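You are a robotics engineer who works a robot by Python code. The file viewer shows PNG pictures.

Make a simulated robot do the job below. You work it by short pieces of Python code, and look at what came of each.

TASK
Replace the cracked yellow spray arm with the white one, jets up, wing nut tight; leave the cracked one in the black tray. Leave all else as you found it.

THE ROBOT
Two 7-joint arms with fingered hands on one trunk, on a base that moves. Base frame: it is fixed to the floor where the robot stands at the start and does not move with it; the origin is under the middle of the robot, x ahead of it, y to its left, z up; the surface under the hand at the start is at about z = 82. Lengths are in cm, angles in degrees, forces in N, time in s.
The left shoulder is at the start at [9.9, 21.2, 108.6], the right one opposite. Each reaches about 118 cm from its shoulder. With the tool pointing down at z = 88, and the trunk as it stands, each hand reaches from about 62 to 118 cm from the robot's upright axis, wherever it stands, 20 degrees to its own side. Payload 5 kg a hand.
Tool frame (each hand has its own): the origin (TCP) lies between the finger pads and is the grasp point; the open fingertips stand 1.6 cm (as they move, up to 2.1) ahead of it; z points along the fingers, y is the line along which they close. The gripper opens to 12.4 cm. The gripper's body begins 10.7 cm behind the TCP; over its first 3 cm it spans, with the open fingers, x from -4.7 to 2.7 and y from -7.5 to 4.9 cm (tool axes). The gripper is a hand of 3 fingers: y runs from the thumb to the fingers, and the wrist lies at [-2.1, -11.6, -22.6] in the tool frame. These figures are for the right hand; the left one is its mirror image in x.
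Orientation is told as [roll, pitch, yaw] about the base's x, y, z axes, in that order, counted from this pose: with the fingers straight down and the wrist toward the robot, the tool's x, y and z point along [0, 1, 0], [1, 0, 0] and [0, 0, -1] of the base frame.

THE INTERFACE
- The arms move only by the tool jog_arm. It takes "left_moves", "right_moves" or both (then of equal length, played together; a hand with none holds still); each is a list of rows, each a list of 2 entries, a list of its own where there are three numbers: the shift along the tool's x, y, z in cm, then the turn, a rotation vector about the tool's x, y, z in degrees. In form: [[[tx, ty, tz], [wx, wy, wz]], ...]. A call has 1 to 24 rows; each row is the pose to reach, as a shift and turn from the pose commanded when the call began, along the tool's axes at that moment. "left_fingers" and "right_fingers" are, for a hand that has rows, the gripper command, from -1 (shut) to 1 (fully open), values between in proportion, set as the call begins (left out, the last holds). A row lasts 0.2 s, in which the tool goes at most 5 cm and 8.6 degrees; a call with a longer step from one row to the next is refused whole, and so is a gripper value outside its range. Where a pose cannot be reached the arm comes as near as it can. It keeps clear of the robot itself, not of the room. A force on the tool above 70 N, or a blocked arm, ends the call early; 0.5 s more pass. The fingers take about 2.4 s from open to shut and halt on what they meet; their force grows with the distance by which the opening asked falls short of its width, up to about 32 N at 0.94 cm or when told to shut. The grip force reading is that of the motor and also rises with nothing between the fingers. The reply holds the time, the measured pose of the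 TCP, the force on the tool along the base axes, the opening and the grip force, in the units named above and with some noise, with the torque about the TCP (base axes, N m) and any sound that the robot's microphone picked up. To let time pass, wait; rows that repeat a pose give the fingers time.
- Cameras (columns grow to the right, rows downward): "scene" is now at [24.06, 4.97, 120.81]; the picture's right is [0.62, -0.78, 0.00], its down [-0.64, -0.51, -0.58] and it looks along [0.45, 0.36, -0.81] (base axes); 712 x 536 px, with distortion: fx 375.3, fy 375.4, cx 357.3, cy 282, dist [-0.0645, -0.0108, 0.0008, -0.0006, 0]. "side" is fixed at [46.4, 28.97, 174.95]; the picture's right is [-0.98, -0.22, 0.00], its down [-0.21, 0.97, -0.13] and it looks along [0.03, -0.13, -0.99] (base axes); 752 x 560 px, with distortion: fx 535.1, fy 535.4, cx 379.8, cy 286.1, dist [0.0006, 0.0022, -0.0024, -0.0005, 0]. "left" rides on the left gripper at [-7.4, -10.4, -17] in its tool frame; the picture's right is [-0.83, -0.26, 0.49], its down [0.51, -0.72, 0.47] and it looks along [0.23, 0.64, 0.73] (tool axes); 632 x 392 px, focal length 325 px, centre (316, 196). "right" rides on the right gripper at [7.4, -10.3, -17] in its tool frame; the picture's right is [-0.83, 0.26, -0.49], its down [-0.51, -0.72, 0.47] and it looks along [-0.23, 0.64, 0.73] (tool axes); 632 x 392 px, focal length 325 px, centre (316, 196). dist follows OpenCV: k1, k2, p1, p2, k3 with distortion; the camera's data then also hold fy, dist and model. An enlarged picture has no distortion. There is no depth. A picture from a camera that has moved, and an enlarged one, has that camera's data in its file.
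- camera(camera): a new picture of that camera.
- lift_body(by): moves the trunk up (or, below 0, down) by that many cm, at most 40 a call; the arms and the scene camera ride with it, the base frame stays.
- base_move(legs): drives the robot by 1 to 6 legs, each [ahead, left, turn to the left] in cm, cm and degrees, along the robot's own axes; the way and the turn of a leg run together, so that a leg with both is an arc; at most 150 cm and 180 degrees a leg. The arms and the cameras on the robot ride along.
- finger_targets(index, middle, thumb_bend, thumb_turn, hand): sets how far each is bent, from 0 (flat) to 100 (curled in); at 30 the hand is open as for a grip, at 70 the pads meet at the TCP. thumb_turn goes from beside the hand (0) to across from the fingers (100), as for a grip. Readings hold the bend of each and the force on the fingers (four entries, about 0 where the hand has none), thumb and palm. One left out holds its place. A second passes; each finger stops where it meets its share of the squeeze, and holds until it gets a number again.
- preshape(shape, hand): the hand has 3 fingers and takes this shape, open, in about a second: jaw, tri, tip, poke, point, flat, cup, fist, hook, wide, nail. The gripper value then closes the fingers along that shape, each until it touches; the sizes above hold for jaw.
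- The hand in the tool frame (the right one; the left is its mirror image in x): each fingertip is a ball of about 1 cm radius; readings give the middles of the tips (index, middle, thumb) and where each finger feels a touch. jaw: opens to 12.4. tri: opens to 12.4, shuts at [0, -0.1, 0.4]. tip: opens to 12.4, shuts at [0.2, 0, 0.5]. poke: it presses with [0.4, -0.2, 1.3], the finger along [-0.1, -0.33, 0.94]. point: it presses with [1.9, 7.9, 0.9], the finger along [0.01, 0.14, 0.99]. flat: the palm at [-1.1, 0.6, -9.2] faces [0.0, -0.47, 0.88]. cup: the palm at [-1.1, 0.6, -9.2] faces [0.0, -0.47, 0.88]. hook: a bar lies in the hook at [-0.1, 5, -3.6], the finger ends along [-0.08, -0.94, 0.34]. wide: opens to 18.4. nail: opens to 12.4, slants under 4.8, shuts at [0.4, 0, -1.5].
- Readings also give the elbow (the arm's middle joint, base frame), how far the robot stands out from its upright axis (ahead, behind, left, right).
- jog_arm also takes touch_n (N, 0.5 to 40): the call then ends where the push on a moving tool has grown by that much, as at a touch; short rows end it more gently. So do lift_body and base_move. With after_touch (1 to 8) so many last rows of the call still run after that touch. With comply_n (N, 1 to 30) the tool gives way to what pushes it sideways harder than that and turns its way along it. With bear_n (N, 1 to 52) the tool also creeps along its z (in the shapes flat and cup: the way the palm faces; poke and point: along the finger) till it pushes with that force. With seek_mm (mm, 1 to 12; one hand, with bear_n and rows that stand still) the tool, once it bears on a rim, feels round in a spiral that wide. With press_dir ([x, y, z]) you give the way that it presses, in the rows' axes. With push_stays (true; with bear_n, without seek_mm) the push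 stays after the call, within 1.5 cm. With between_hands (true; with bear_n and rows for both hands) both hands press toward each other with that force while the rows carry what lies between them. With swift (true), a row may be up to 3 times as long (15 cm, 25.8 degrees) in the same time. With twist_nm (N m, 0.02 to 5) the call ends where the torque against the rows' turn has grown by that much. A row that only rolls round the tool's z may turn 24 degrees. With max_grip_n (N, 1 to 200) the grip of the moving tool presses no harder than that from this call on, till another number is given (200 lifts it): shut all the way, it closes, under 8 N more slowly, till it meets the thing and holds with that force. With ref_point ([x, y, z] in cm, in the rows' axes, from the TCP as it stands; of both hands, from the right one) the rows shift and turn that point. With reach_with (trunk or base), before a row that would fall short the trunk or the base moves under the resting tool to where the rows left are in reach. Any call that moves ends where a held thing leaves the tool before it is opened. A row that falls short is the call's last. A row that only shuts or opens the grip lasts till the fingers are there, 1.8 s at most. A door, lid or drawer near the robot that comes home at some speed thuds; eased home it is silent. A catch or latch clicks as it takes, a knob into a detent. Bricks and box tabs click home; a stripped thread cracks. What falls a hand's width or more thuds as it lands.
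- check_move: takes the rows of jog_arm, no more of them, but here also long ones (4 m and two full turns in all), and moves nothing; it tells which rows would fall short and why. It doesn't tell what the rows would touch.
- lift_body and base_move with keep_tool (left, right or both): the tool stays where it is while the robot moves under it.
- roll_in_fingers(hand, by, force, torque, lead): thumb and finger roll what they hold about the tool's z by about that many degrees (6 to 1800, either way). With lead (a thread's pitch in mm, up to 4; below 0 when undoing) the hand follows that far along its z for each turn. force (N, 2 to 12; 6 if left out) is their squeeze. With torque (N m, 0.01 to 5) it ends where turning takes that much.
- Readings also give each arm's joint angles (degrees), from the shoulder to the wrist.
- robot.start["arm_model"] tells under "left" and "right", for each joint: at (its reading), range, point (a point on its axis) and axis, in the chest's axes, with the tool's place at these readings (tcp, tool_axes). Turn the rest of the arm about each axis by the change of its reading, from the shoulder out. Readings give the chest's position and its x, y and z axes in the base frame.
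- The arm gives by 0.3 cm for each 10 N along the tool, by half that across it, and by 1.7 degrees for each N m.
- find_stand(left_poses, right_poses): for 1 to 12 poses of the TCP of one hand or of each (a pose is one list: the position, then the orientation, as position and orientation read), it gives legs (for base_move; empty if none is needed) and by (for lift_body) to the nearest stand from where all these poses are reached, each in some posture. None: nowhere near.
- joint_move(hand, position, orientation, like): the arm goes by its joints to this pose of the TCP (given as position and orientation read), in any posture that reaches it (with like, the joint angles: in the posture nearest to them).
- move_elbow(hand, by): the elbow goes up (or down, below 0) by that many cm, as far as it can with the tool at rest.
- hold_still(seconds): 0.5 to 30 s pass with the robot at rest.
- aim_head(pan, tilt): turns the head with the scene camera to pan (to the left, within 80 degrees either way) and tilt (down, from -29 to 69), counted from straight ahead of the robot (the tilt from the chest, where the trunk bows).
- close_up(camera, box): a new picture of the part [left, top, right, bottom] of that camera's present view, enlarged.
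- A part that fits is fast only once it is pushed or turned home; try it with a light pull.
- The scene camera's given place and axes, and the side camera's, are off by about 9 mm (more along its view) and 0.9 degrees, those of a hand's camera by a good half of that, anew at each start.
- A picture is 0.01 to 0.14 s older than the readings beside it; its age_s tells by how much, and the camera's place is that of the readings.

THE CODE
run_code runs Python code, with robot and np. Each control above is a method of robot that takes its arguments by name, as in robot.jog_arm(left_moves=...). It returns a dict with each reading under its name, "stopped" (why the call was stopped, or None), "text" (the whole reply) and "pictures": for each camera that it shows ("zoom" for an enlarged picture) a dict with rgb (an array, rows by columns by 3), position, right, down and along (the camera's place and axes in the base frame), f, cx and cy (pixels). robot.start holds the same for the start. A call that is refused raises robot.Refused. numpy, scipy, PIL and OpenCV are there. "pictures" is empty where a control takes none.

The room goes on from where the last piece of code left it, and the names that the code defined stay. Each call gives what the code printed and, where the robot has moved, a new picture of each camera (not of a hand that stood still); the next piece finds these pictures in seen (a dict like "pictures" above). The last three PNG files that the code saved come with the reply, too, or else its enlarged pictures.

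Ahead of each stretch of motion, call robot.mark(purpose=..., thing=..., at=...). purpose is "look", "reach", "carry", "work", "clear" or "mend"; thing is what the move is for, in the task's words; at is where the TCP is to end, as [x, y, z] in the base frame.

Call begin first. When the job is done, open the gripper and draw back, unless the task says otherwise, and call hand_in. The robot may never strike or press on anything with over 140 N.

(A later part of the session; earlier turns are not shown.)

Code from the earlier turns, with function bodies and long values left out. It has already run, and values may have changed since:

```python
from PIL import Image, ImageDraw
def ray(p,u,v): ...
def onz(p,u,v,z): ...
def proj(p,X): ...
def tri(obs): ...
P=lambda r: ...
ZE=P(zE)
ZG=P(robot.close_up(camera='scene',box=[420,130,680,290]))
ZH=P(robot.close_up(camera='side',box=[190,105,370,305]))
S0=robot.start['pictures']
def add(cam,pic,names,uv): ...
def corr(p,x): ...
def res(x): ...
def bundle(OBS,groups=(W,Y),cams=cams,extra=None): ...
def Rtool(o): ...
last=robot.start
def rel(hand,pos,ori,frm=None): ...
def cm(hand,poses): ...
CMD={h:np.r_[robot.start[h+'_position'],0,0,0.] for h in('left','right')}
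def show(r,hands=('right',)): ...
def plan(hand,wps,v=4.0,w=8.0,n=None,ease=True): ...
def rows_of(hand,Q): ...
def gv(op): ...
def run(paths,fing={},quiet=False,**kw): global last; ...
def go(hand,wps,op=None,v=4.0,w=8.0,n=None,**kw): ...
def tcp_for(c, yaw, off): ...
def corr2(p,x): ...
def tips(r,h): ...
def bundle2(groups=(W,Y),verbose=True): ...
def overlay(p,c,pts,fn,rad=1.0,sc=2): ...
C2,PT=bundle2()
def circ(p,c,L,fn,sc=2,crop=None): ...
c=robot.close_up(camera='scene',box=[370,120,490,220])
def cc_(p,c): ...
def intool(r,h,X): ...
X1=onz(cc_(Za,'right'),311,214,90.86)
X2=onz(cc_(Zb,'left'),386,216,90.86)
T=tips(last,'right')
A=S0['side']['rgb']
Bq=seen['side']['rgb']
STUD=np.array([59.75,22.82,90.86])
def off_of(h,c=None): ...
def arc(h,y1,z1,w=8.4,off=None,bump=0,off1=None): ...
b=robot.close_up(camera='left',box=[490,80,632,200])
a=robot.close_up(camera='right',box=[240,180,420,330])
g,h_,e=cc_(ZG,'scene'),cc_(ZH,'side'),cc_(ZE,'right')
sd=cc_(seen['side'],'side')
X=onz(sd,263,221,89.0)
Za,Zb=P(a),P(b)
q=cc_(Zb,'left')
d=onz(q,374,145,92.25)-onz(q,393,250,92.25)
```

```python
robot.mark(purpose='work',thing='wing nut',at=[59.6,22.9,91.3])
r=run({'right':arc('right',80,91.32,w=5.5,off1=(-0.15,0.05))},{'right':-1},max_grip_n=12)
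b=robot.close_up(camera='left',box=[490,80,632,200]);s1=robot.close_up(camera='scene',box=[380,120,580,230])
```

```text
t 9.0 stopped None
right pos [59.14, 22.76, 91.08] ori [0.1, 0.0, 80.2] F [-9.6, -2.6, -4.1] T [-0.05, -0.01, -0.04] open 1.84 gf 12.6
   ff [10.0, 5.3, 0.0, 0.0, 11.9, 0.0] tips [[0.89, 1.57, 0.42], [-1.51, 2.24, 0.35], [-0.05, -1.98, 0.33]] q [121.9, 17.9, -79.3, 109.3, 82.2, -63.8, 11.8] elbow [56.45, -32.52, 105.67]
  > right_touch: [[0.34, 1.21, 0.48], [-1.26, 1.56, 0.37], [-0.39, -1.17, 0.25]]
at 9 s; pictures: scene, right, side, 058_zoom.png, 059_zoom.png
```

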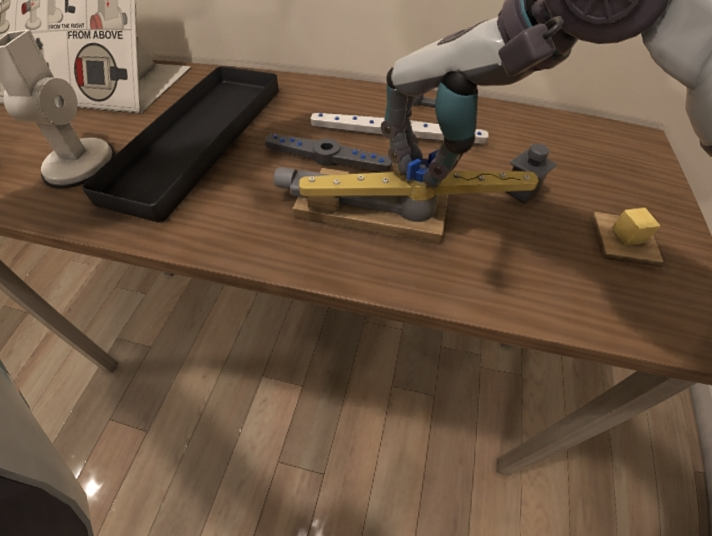

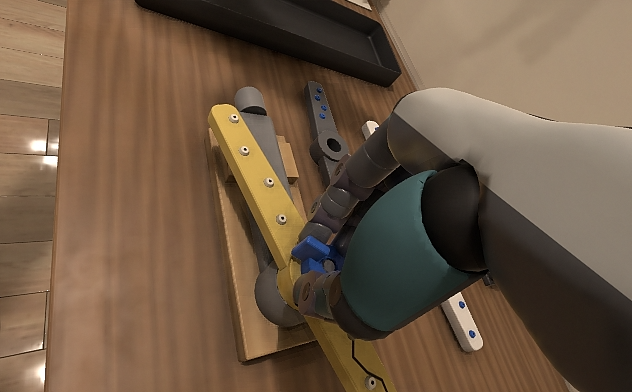

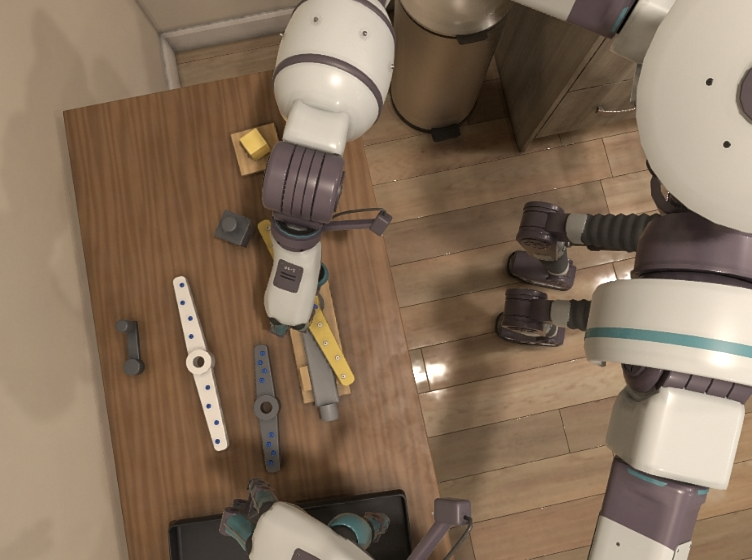

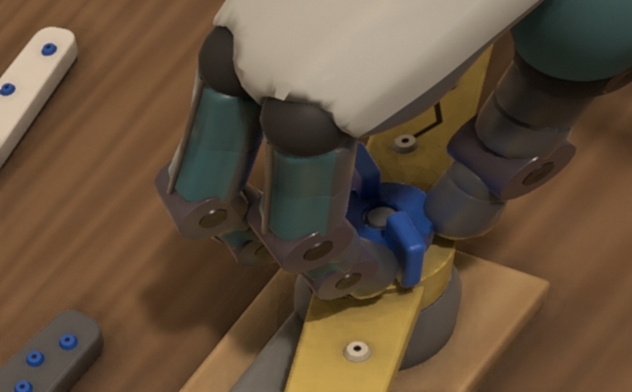

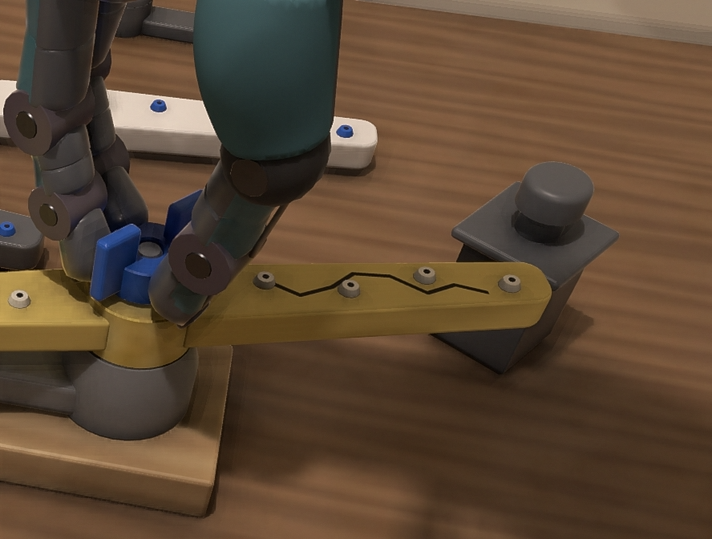

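```python
Q=arc('right',150,91.30,w=8.0,off=np.array([-0.5,0.15]),off1=(-0.62,0.15))
print(robot.check_move(right_moves=rows_of('right',Q))['text'][:200])
r=run({'right':Q},twist_nm=0.6)
b=robot.close_up(camera='left',box=[490,80,632,200]);s1=robot.close_up(camera='scene',box=[370,120,490,220]);a=robot.close_up(camera='right',box=[240,180,420,330])
```

```text
every row is in reach
right fingertips at the last pose, as now bent (base frame): [[57.7, 22.2, 90.9], [58.3, 24.6, 90.9], [61.1, 21.3, 91.0]]
t 11.4 stopped None
right pos [59.49, 21.92, 91.12] ori [-0.1, -0.2, 149.8] F [3.1, -5.5, 0.2] T [0.0, 0.02, -0.1] open 1.83 gf 12.1
   ff [5.3, 4.9, 0.1, 0.1, 11.4, 0.1] tips [[0.94, 1.42, 0.41], [-1.51, 2.24, 0.35], [-0.05, -1.98, 0.33]] q [118.0, 6.1, -73.4, 85.4, 115.7, -91.9, -67.7] elbow [57.59, -22.88, 103.07]
  > right_touch: [[0.28, 1.02, 0.4], [-1.14, 1.49, 0.47], [-0.44, -1.16, 0.29]]
at 11 s; pictures: scene, right, side, 063_zoom.png, 064_zoom.png, 065_zoom.png
```

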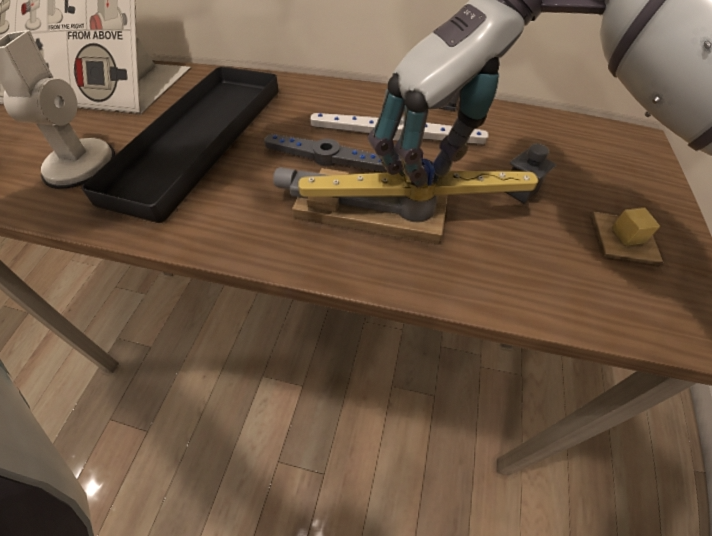

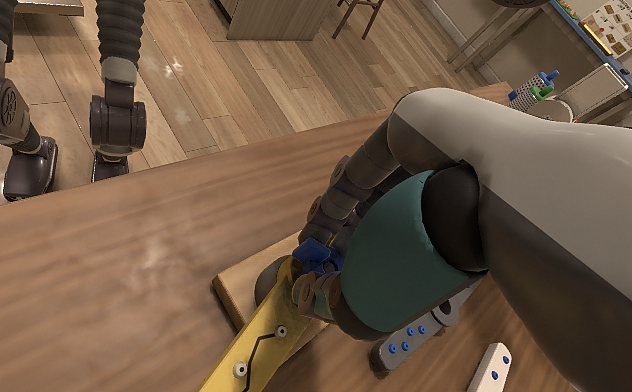

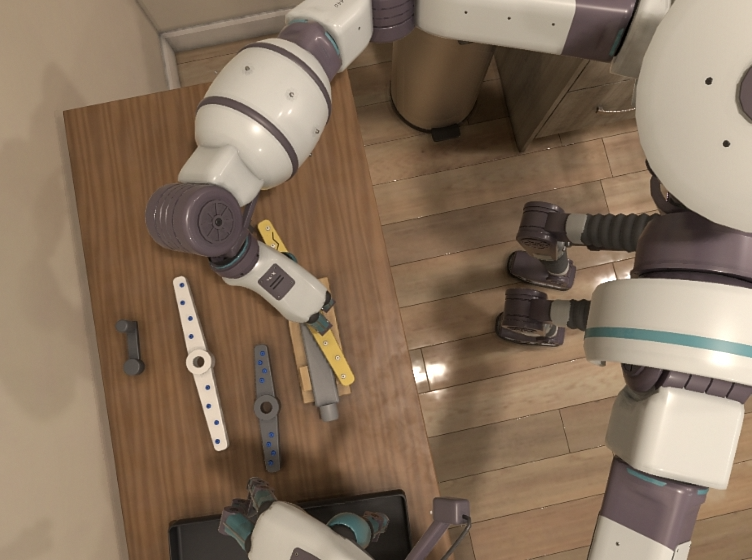

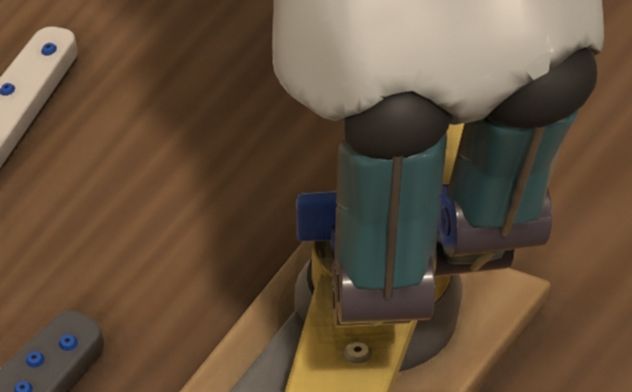

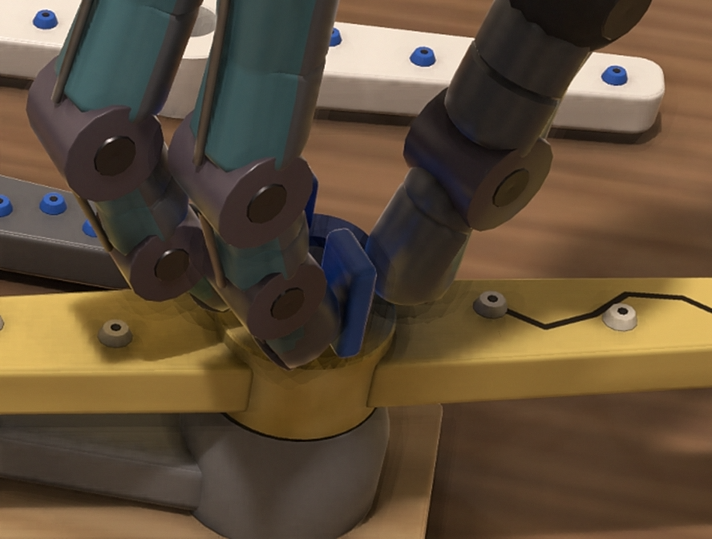

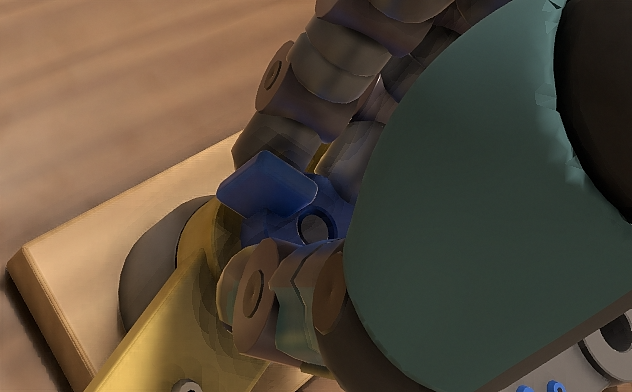

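```python
add('right',P(a),['stud'],[(314,228)]);add('right',Za,['stud'],[(317,220)])
C2b,PTb=bundle2();print(PTb['stud'],C2b['right'])
STUD=np.array([59.76,22.74,90.86])
def back(y1,z1,off=(-0.25,0.1),op=6.3,lift=0.5,w=18,h='right',**kw):
    p0=CMD[h].copy();zt=max(p0[2],z1)+lift
    c=np.array([STUD[0],STUD[1],zt,0,0,p0[5]])
    Q=[p0,p0+(c-p0)*.5,c]
    n=int(np.ceil(abs(y1-p0[5])/w))+1
    stp=np.ones(n);stp[0]=stp[-1]=.5
    for s_ in np.cumsum(stp)/stp.sum():
        q=c.copy();q[5]=p0[5]+(y1-p0[5])*s_;Q.append(q)
    t=tcp_for(STUD,y1,off);Q.append(np.array([t[0],t[1],z1,0,0,y1]))
    return run({h:np.array(Q)},{h:gv(op)},**kw)
robot.mark(purpose='reach',thing='wing nut',at=[59.9,22.9,91.2])
r=back(-32,91.2)
b=robot.close_up(camera='left',box=[490,80,632,200]);s1=robot.close_up(camera='scene',box=[370,120,490,220]);a=robot.close_up(camera='right',box=[240,180,420,330])
```

```text
rms 0.5714685526981941
res right stud [-2.34 -0.12]
res right stud [-0.59 -3.01]
res right [62.64 25.21 96.95] [1.45 2.16]
res right [63.62 23.08 97.  ] [1.79 1.78]
res left [62.64 25.21 96.95] [ 2.13 -0.05]
stud sd [0.03 0.03 0.07]
[60.01 22.9  90.61] [ 0.03  0.17  0.39 -0.35  0.32  0.64]
t 16.9 stopped None
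right pos [59.52, 23.11, 91.19] ori [0.1, 0.4, -32.3] F [-0.4, -0.7, 0.7] T [0.0, -0.02, 0.0] open 6.29 gf 0.1
   ff [0.1, 0.1, 0.0, 0.0, 0.0, 0.0] tips [[0.77, 4.09, 0.33], [-1.61, 4.09, 0.49], [-0.04, -4.21, 0.23]] q [142.3, -2.2, -97.4, 104.0, 78.5, -105.1, 135.2] elbow [55.75, -15.7, 121.54]
at 17 s; pictures: scene, right, side, 068_zoom.png, 069_zoom.png, 070_zoom.png
```

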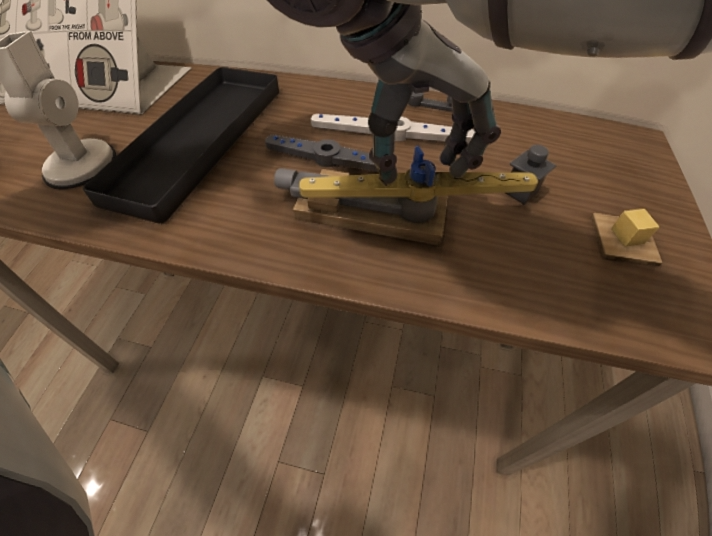

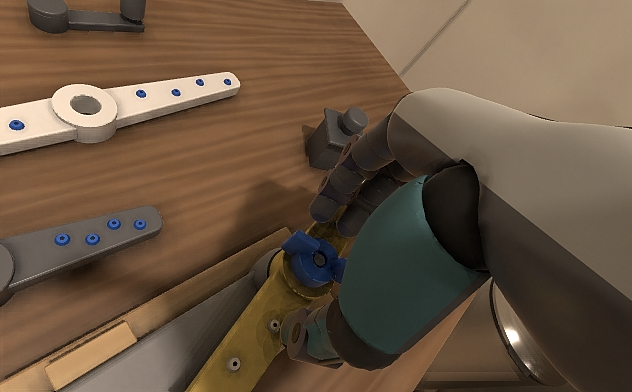

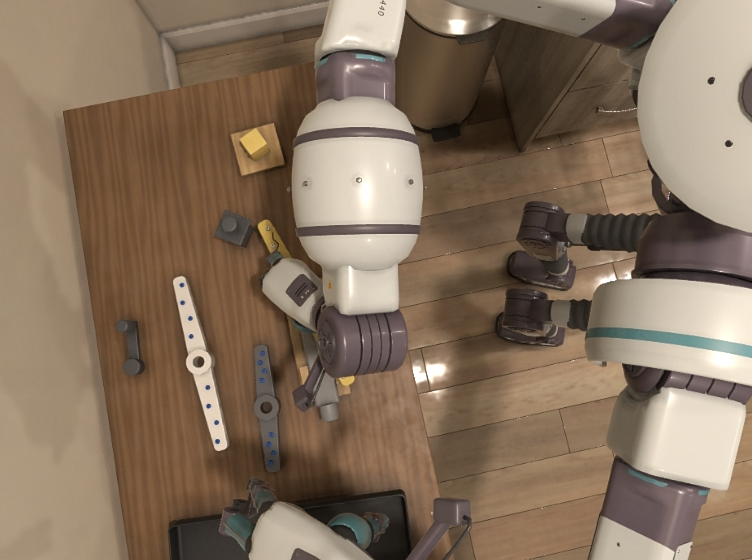

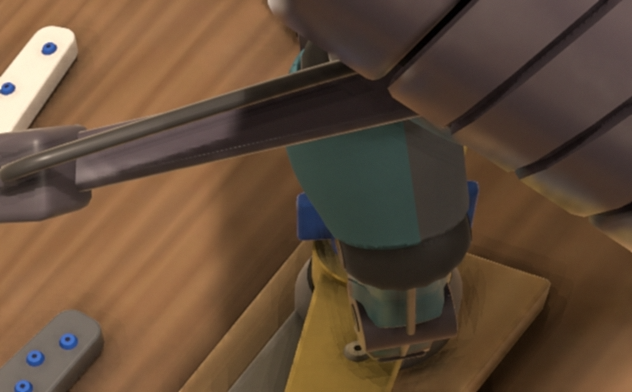

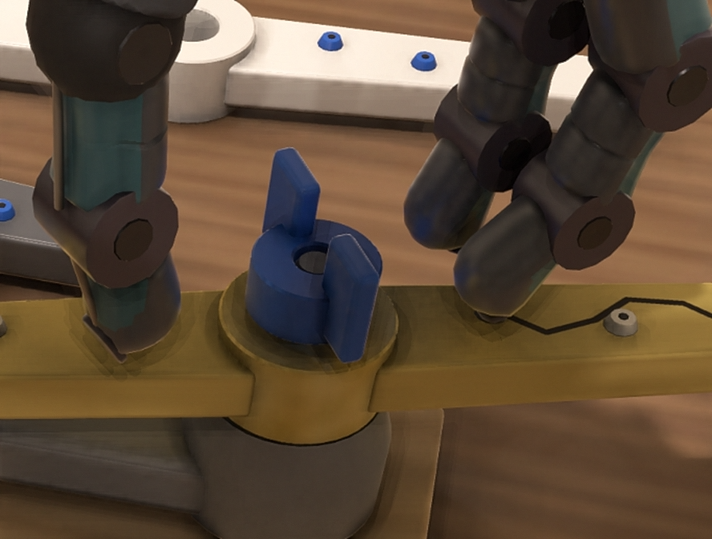

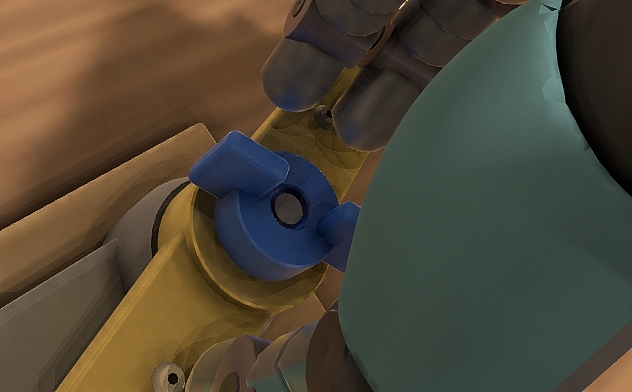

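```python
Za2=P(a);q=cc_(Za2,'right')
X=onz(q,289,208,90.86);print(X,intool(last,'right',X),CMD['right'])
d=onz(q,237,137,92.3)-onz(q,283,166,92.3);print('wing normal',np.degrees(np.arctan2(d[1],d[0]))-90)
q=cc_(P(s1),'scene');d=onz(q,285,152,92.3)-onz(q,368,263,92.3);print('wing normal',np.degrees(np.arctan2(d[1],d[0]))-90)
print(last['robot x, y, heading'],last['chest position'],last['chest axes'])
q=cc_(seen['right'],'right')
for n,uv in dict(whub=(85,105),w4=(141,92),w5=(176,91),w6=(200,81),w7=(227,81)).items():print(n,onz(q,*uv,PT[n][2])-PT[n])
```

```text
[59.63 22.81 90.86] [-0.19  0.25  0.33] [ 59.81  23.01  91.2    0.     0.   -32.  ]
wing normal -35.842951470163214
wing normal -32.40398899775385
[-0.08, 0.21, 0.3] [8.26, -0.05, 110.15] [[0.8085, -0.0001, -0.5884], [0.0, 1.0, -0.0001], [0.5884, 0.0001, 0.8085]]
whub [-0.04  0.14  0.  ]
w4 [0.15 0.05 0.  ]
w5 [0.14 0.06 0.  ]
w6 [0.19 0.04 0.  ]
w7 [0.14 0.11 0.  ]
at 17 s; pictures: none, as the robot has not moved
```

```python
STUD=np.array([59.92,22.72,90.86])
def grip(h='right',n=12,**kw):return run({h:[CMD[h].copy()]},{h:-1},max_grip_n=n,**kw)
robot.mark(purpose='work',thing='wing nut',at=[59.9,22.6,91.45])
r=grip()
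print(off_of('right'))
if r['right_gripper_force']>8 and 1.5<r['right_opening']<3.0:
    r=run({'right':arc('right',148,91.45,w=8.4,off1=(-0.25,0.15))},twist_nm=0.6)
s1=robot.close_up(camera='scene',box=[370,120,490,220]);a=robot.close_up(camera='right',box=[240,180,420,330])
```

```text
t 19.4 stopped None
right pos [59.57, 23.08, 91.15] ori [0.1, 0.3, -32.3] F [0.5, 0.6, 0.4] T [0.0, -0.01, 0.02] open 2.17 gf 12.7
   ff [5.7, 1.8, 0.0, 0.0, 7.6, 0.1] tips [[0.92, 2.22, 0.54], [-1.54, 2.07, 0.59], [0.02, -2.06, 0.38]] q [142.3, -2.2, -97.4, 104.0, 78.5, -105.2, 135.1] elbow [55.75, -15.7, 121.54]
  > left_mean force: [-0.02, 0.07, -0.1]
  > right_mean force: [0.28, -0.13, 0.09]
  > right_touch: [[0.58, 1.54, 0.56], [-1.05, 1.26, 0.49], [0.14, -1.28, 0.23]]
[-0.18  0.25]
t 24.3 stopped None
right pos [60.07, 22.71, 91.38] ori [-0.6, -0.4, 147.9] F [4.3, 4.0, -0.9] T [-0.01, -0.01, -0.08] open 2.19 gf 11.7
   ff [6.2, 3.9, 0.1, 0.0, 11.3, 0.0] tips [[0.91, 2.14, 0.51], [-1.67, 1.91, 0.56], [0.02, -2.06, 0.38]] q [124.1, 7.5, -81.2, 85.1, 122.2, -84.8, -69.9] elbow [57.5, -24.05, 107.56]
  > right_touch: [[0.75, 1.45, 0.5], [-1.2, 1.14, 0.41], [0.09, -1.31, 0.35]]
at 24 s; pictures: scene, right, side, 074_zoom.png, 075_zoom.png
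```

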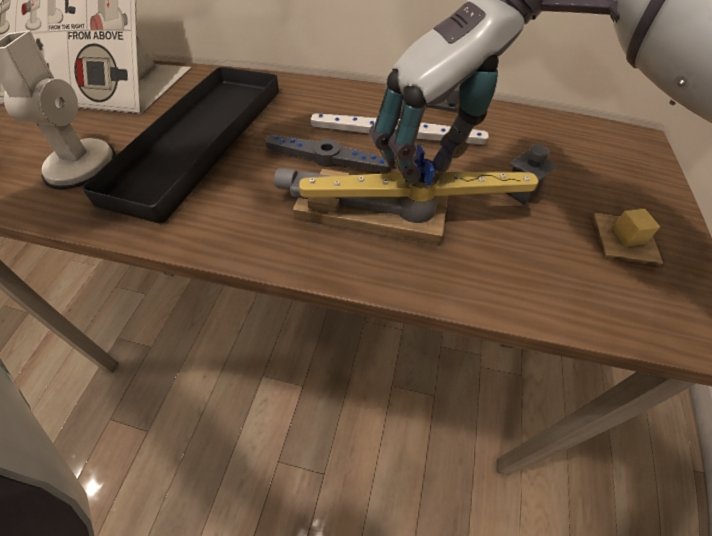

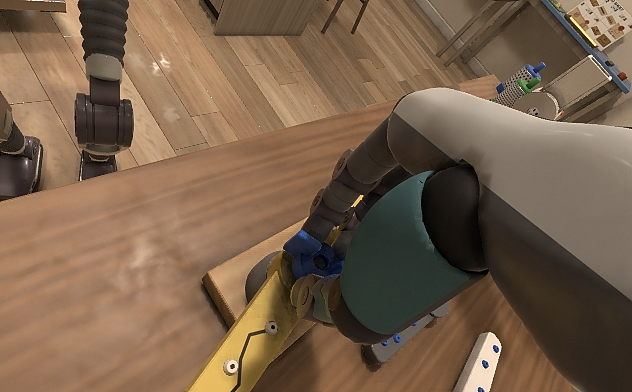

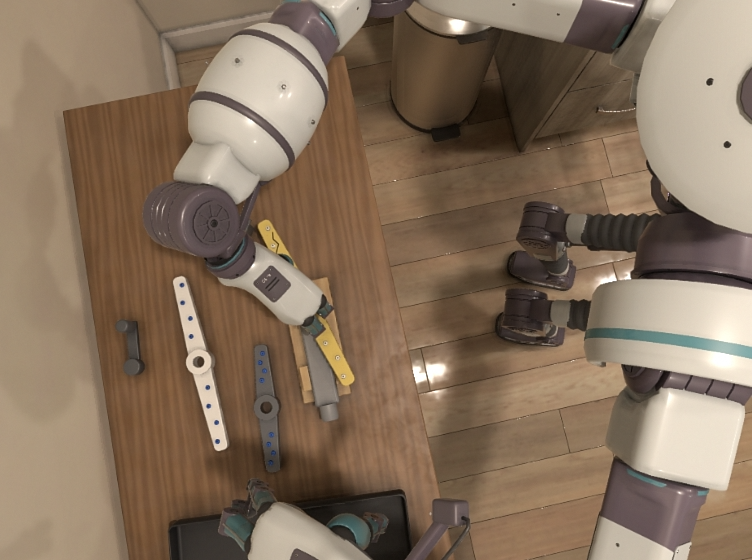

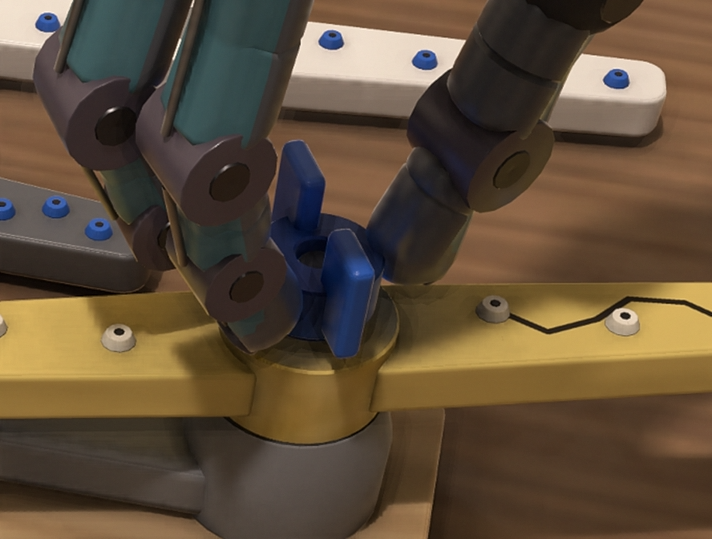

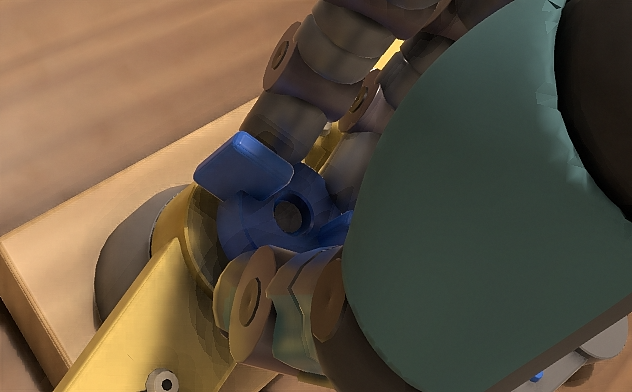

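```python
def undo(y0,y1,z0,dz=0.35):
    robot.mark(purpose='reach',thing='wing nut',at=[59.8,22.9,z0])
    r=back(y0,z0,off=(-0.15,0.25),quiet=True)
    if r['stopped']:show(r);return r
    robot.mark(purpose='work',thing='wing nut',at=[59.9,22.7,z0+dz])
    r=grip(quiet=True);print('grip',r['right_position'],r['right_opening'],r['right_fingertips'],r.get('right_touch'))
    if not(r['right_gripper_force']>8 and 1.7<r['right_opening']<2.8):show(r);return r
    Q=arc('right',y1,z0+dz,w=8.5,off1=(-0.05,0.12))
    Q=list(Q)+[Q[-1]]*min(2,24-len(Q))
    r=run({'right':Q},twist_nm=0.6)
    robot.close_up(camera='scene',box=[370,120,490,220]);robot.close_up(camera='right',box=[240,180,420,330])
    return r
r=undo(-36,150,91.33)
```

```text
grip [59.6, 23.06, 91.28] 2.28 [[0.81, 2.27, 0.47], [-1.54, 1.96, 0.41], [0.06, -2.05, 0.26]] [[0.55, 1.61, 0.48], [-1.09, 1.3, 0.36], [0.1, -1.18, 0.31]]
t 38.0 stopped None
right pos [59.94, 22.61, 91.51] ori [-0.4, -0.5, 149.8] F [5.7, 2.8, -2.5] T [0.0, -0.03, -0.04] open 2.01 gf 12.0
   ff [6.0, 3.2, 0.0, 0.0, 12.0, 0.0] tips [[0.89, 2.13, 0.49], [-1.62, 1.69, 0.5], [0.07, -2.12, 0.4]] q [123.5, 6.6, -80.7, 84.0, 122.1, -86.5, -71.4] elbow [57.66, -23.27, 107.54]
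  > left_mean force: [-0.19, 0.6, 0.41]
  > right_mean force: [5.11, 0.66, -2.05]
  > right_touch: [[0.81, 1.38, 0.44], [-1.13, 1.16, 0.51], [0.22, -1.3, 0.53]]
at 38 s; pictures: scene, side, 080_zoom.png, 081_zoom.png
```

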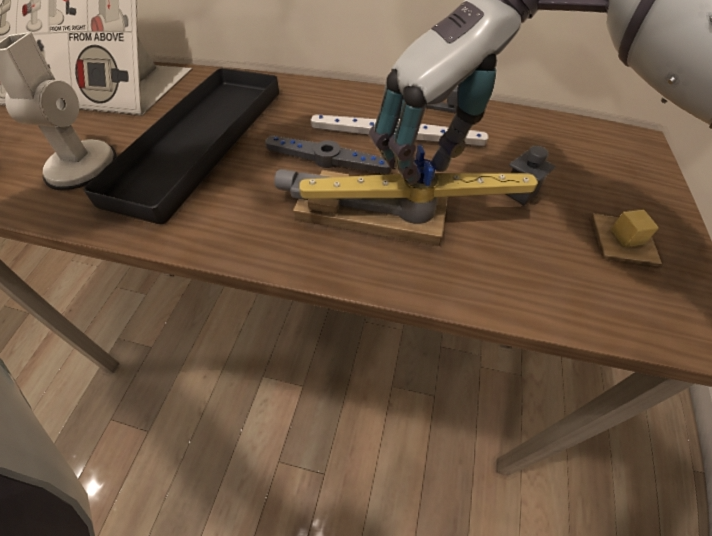

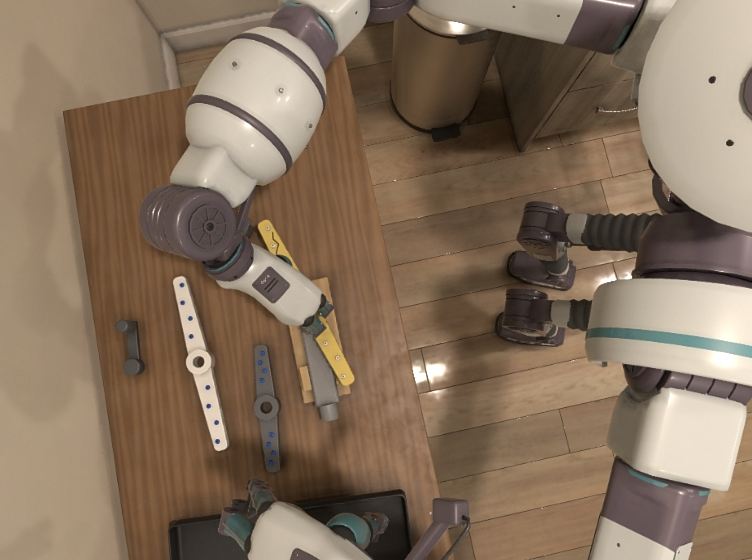

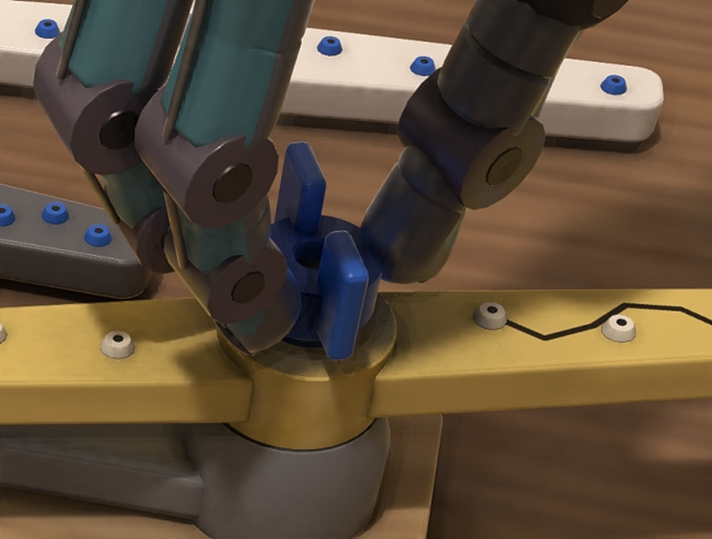

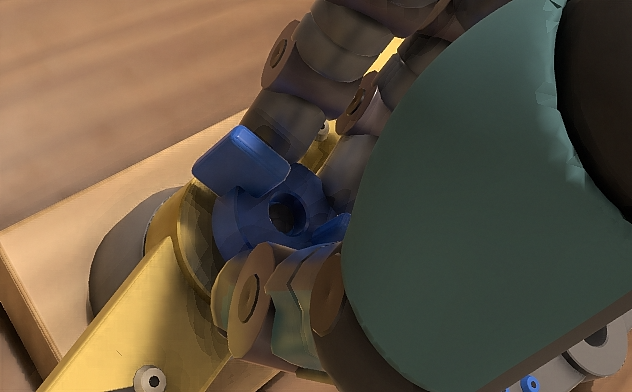

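```python
def undo(y0,y1,z0,dz=0.38):
    robot.mark(purpose='reach',thing='wing nut',at=[59.8,22.9,z0])
    r=back(y0,z0,off=(-0.2,0.25),lift=0.25,quiet=True)
    if r['stopped']:show(r);return r
    robot.mark(purpose='work',thing='wing nut',at=[59.9,22.7,z0+dz])
    r=grip(quiet=True);print('grip',r['right_position'],r['right_opening'],r['right_fingertips'],r.get('right_touch'))
    if not(r['right_gripper_force']>8 and 1.7<r['right_opening']<2.8):show(r);return r
    Q=arc('right',y1,z0+dz,w=8.5,off1=(0.0,0.25))
    Q=list(Q)+[Q[-1]]*min(2,24-len(Q))
    r=run({'right':Q},twist_nm=0.6)
    robot.close_up(camera='scene',box=[370,120,490,220]);robot.close_up(camera='right',box=[240,180,420,330])
    return r
r=undo(-35,150,91.48)
```

```text
grip [59.77, 23.0, 91.38] 2.17 [[0.95, 2.09, 0.49], [-1.51, 1.8, 0.51], [0.06, -2.13, 0.3]] [[0.69, 1.45, 0.54], [-1.11, 1.05, 0.47], [0.17, -1.32, 0.33]]
t 51.5 stopped None
right pos [60.03, 22.7, 91.7] ori [-0.2, -0.1, 150.3] F [3.0, 3.7, -3.7] T [0.01, 0.0, -0.03] open 1.84 gf 12.2
   ff [6.9, 4.2, 0.0, 0.1, 10.5, 0.1] tips [[0.95, 2.09, 0.49], [-1.51, 1.8, 0.51], [-0.1, -2.18, 0.34]] q [124.9, 6.6, -82.0, 83.9, 123.4, -86.0, -72.2] elbow [57.64, -22.88, 108.63]
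  > left_mean force: [0.06, 0.17, 0.21]
  > right_mean force: [2.53, 2.38, -4.75]
  > right_touch: [[0.78, 1.43, 0.54], [-1.07, 1.06, 0.5], [0.23, -1.35, 0.47]]
at 51 s; pictures: scene, side, 086_zoom.png, 087_zoom.png
```

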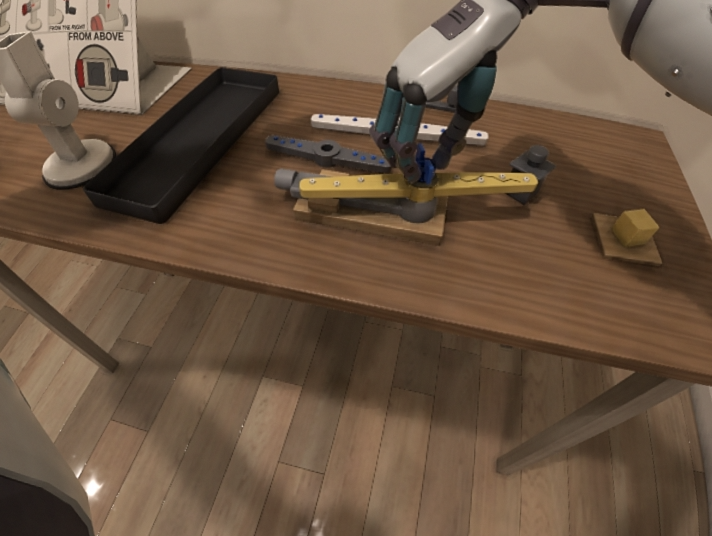

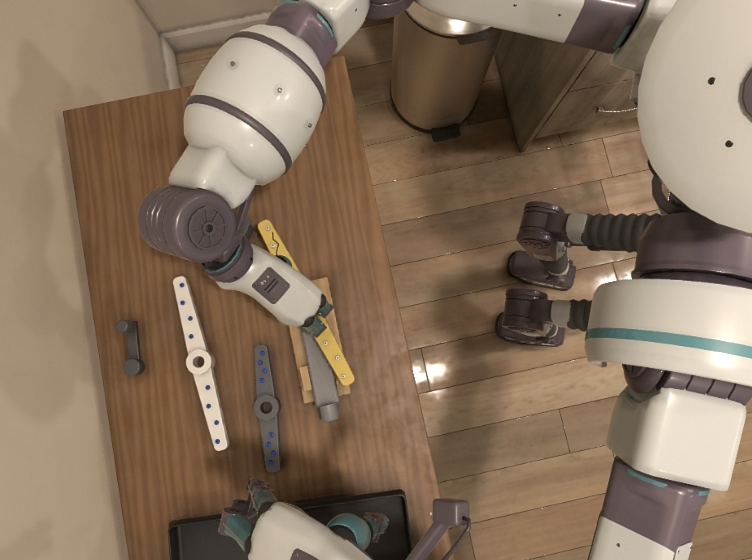

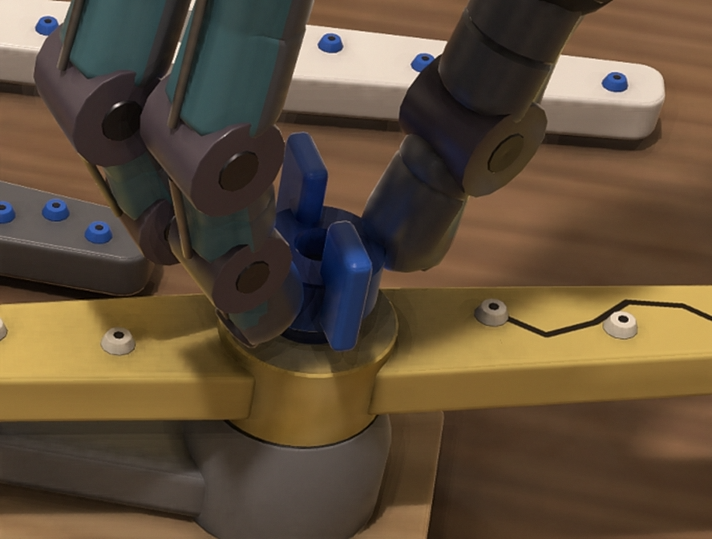

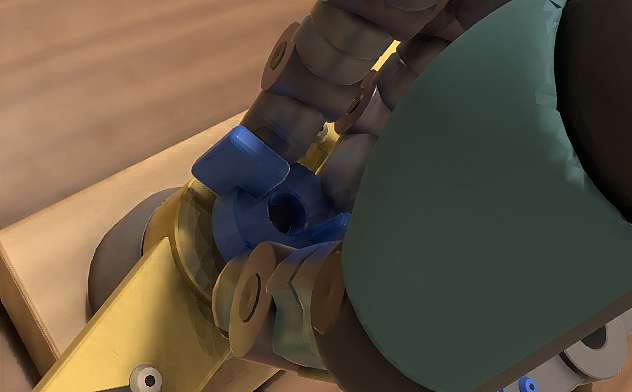

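```python
r=undo(-35,150,91.66)
```

```text
grip [59.73, 23.04, 91.59] 2.07 [[0.93, 2.29, 0.48], [-1.45, 1.9, 0.54], [0.02, -2.16, 0.35]] [[0.68, 1.53, 0.54], [-1.23, 1.25, 0.45], [0.2, -1.34, 0.33]]
t 64.7 stopped None
right pos [60.05, 22.61, 91.97] ori [-0.2, -0.3, 149.9] F [-1.5, 1.4, -5.9] T [0.03, -0.03, -0.03] open 2.15 gf 11.5
   ff [8.0, 2.9, 0.1, 0.0, 8.8, 0.0] tips [[0.79, 2.29, 0.5], [-1.62, 1.83, 0.53], [0.01, -2.01, 0.27]] q [124.3, 6.6, -81.1, 83.9, 122.8, -86.5, -71.5] elbow [57.41, -23.17, 107.88]
  > left_mean force: [0.17, 0.2, -0.04]
  > right_mean force: [-0.63, 0.43, -6.4]
  > right_touch: [[0.64, 1.54, 0.55], [-1.18, 1.21, 0.54], [0.06, -1.19, 0.34]]
at 65 s; pictures: scene, right, side, 092_zoom.png, 093_zoom.png
```

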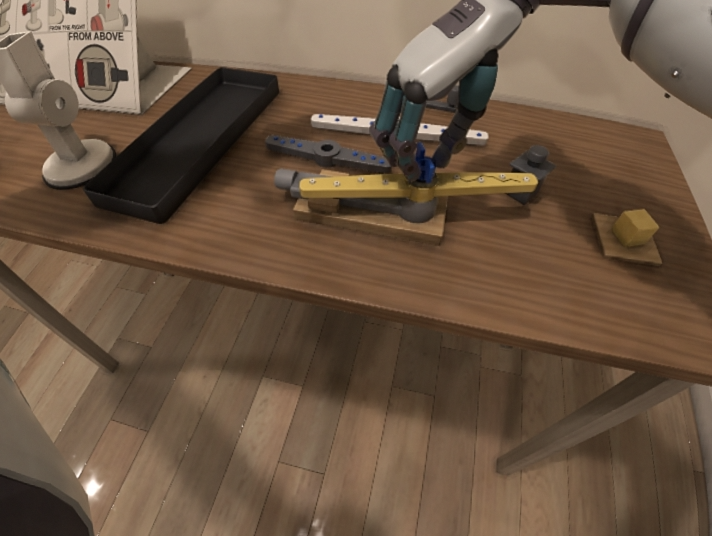

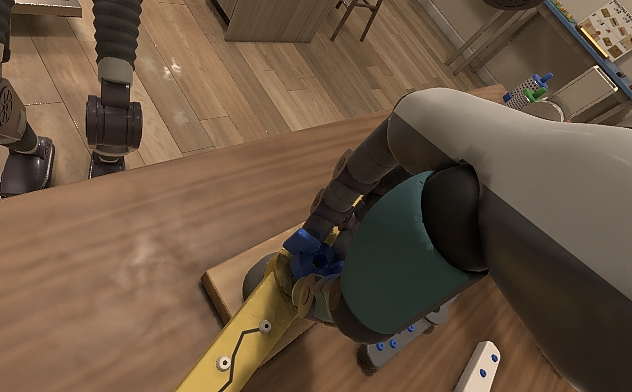

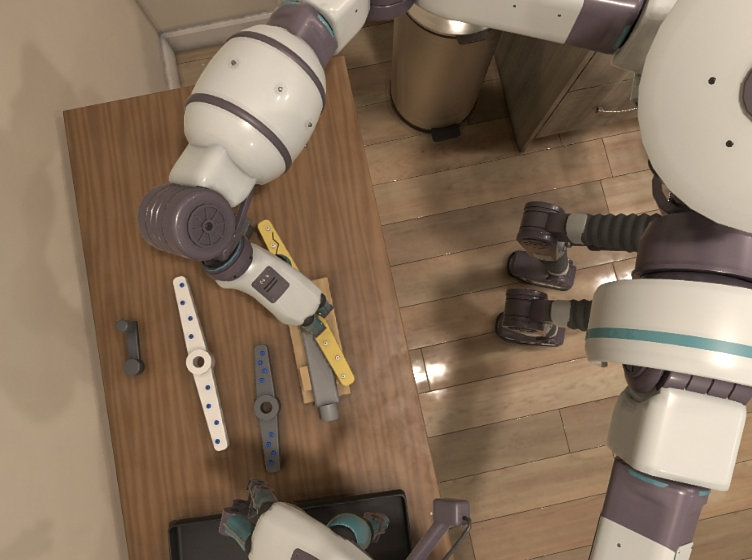

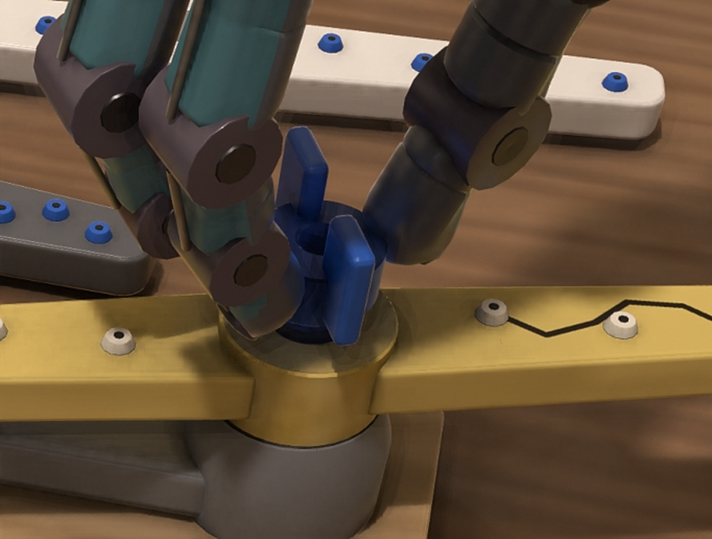

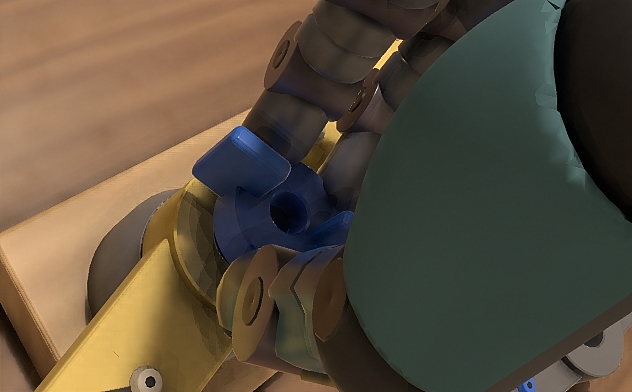

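```python
r=undo(-32,150,91.76,dz=0.33)
```

```text
grip [59.73, 22.96, 91.77] 2.15 [[0.83, 2.1, 0.5], [-1.61, 1.79, 0.42], [0.08, -2.13, 0.22]] [[0.63, 1.5, 0.5], [-1.22, 1.21, 0.42], [0.17, -1.36, 0.35]]
t 78.6 stopped None
right pos [59.93, 22.58, 92.06] ori [-0.2, -0.1, 150.2] F [1.3, 3.0, -2.4] T [-0.03, -0.02, -0.01] open 2.03 gf 11.3
   ff [7.1, 3.5, 0.0, 0.1, 9.7, 0.1] tips [[0.9, 2.18, 0.47], [-1.58, 1.84, 0.47], [0.08, -2.13, 0.22]] q [124.2, 6.6, -80.8, 83.9, 122.5, -86.9, -71.4] elbow [57.58, -23.11, 108.1]
  > left_mean force: [-0.14, -0.22, 0.24]
  > right_mean force: [1.31, 3.07, -2.03]
  > right_touch: [[0.68, 1.53, 0.51], [-1.05, 1.26, 0.45], [-0.02, -1.25, 0.23]]
at 79 s; pictures: scene, side, 098_zoom.png, 099_zoom.png
```

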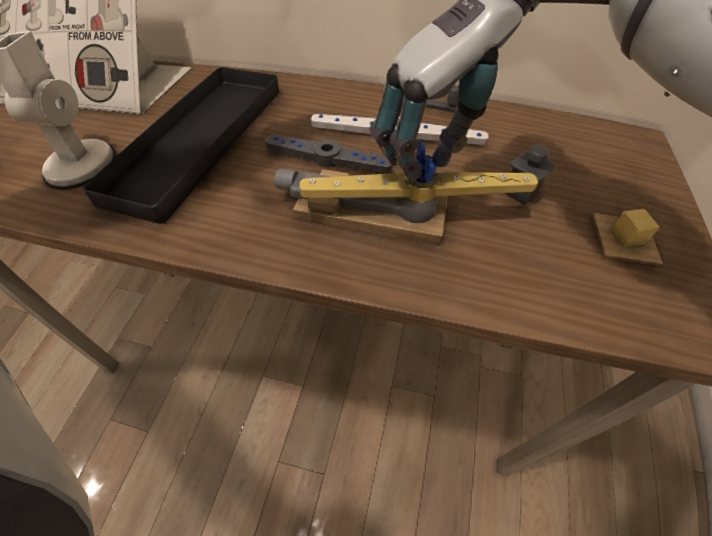

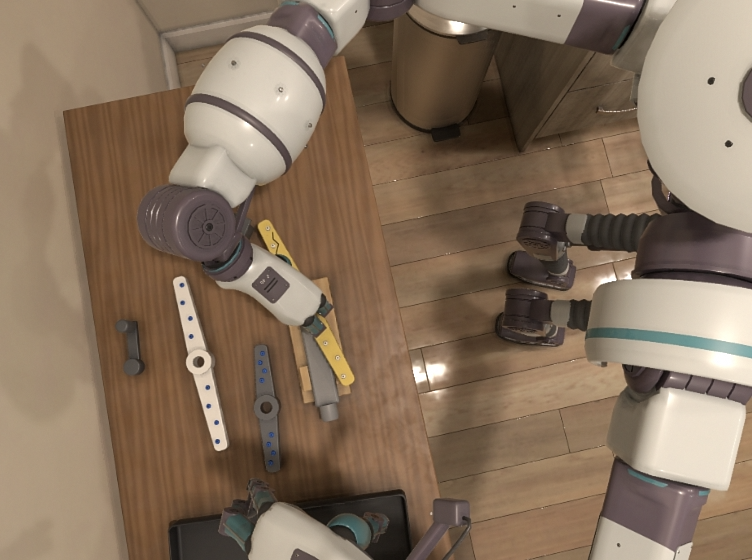

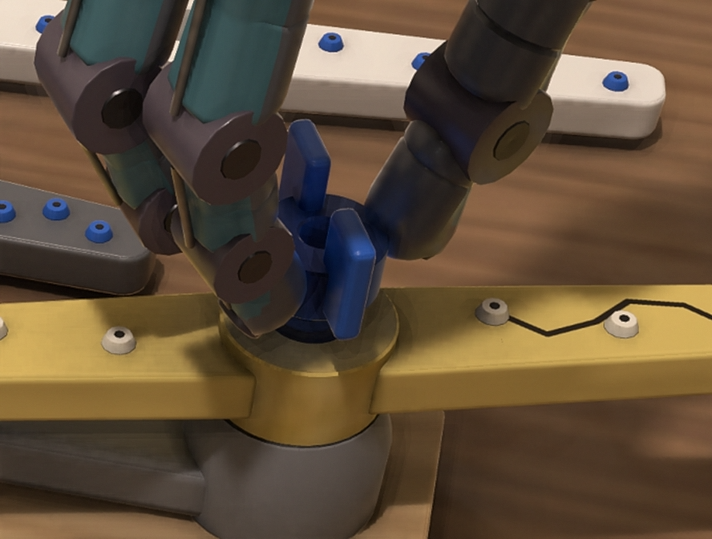

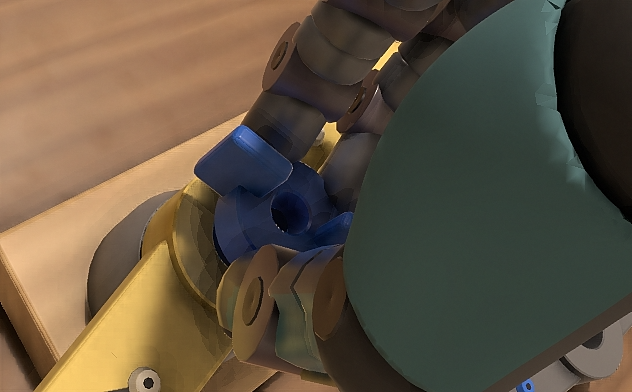

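```python
robot.mark(purpose='work',thing='wing nut',at=[59.9,22.6,92.35])
q=CMD['right'].copy();q[2]+=0.25
r=run({'right':[q,q,q]})
```

```text
t 79.3 stopped None
right pos [59.95, 22.59, 92.11] ori [-0.1, -0.1, 150.3] F [-0.3, 3.7, -7.1] T [0.02, -0.03, -0.02] open 2.04 gf 12.0
   ff [7.9, 3.2, 0.0, 0.1, 8.7, 0.1] tips [[0.9, 2.18, 0.47], [-1.57, 1.8, 0.36], [0.08, -2.13, 0.22]] q [124.2, 6.5, -80.7, 83.8, 122.5, -87.1, -71.4] elbow [58.07, -23.05, 108.33]
  > left_mean force: [-0.26, -0.18, 0.38]
  > right_mean force: [-0.6, 3.07, -6.22]
  > right_touch: [[0.65, 1.5, 0.43], [-1.26, 1.11, 0.41], [0.22, -1.21, 0.43]]
at 79 s; pictures: scene, side
```

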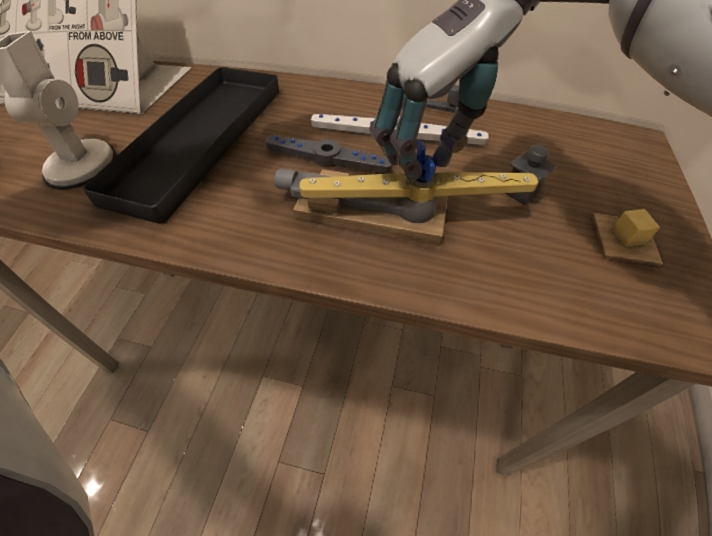

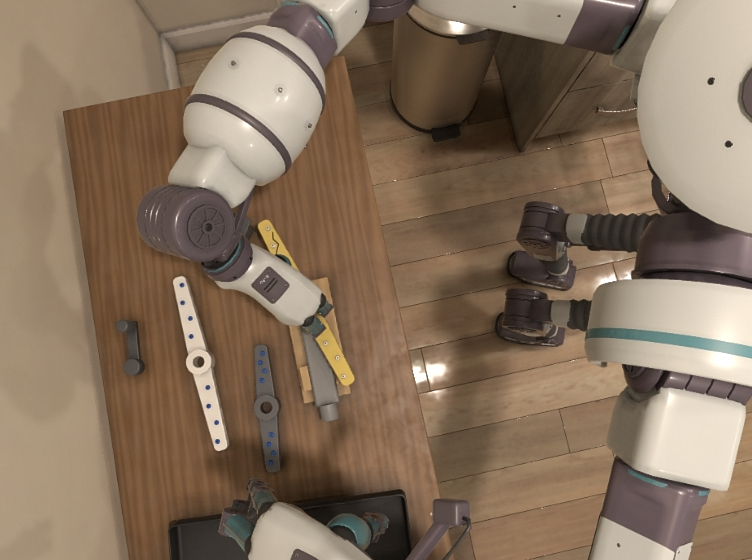

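```python
r=undo(-32,150,91.9,dz=0.45)
```

```text
grip [59.66, 22.95, 91.91] 2.22 [[0.86, 2.26, 0.59], [-1.59, 1.88, 0.39], [-0.06, -2.06, 0.42]] [[0.71, 1.49, 0.45], [-1.07, 1.18, 0.36], [0.13, -1.18, 0.37]]
t 87.8 stopped None
right pos [59.66, 22.95, 91.91] ori [-0.1, 0.1, -31.9] F [-1.6, 0.4, -0.2] T [-0.01, 0.0, 0.02] open 2.22 gf 6.3
   ff [2.6, 1.1, 0.0, 0.0, 4.4, 0.0] tips [[0.86, 2.26, 0.59], [-1.59, 1.88, 0.39], [-0.06, -2.06, 0.42]] q [141.4, -2.0, -95.9, 103.9, 77.6, -106.8, 134.1] elbow [55.51, -16.08, 120.95]
  > left_mean force: [-0.08, 0.12, -0.17]
  > right_mean force: [-0.07, 0.11, 0.16]
  > right_touch: [[0.71, 1.49, 0.45], [-1.07, 1.18, 0.36], [0.13, -1.18, 0.37]]
at 88 s; pictures: scene, right, side
```

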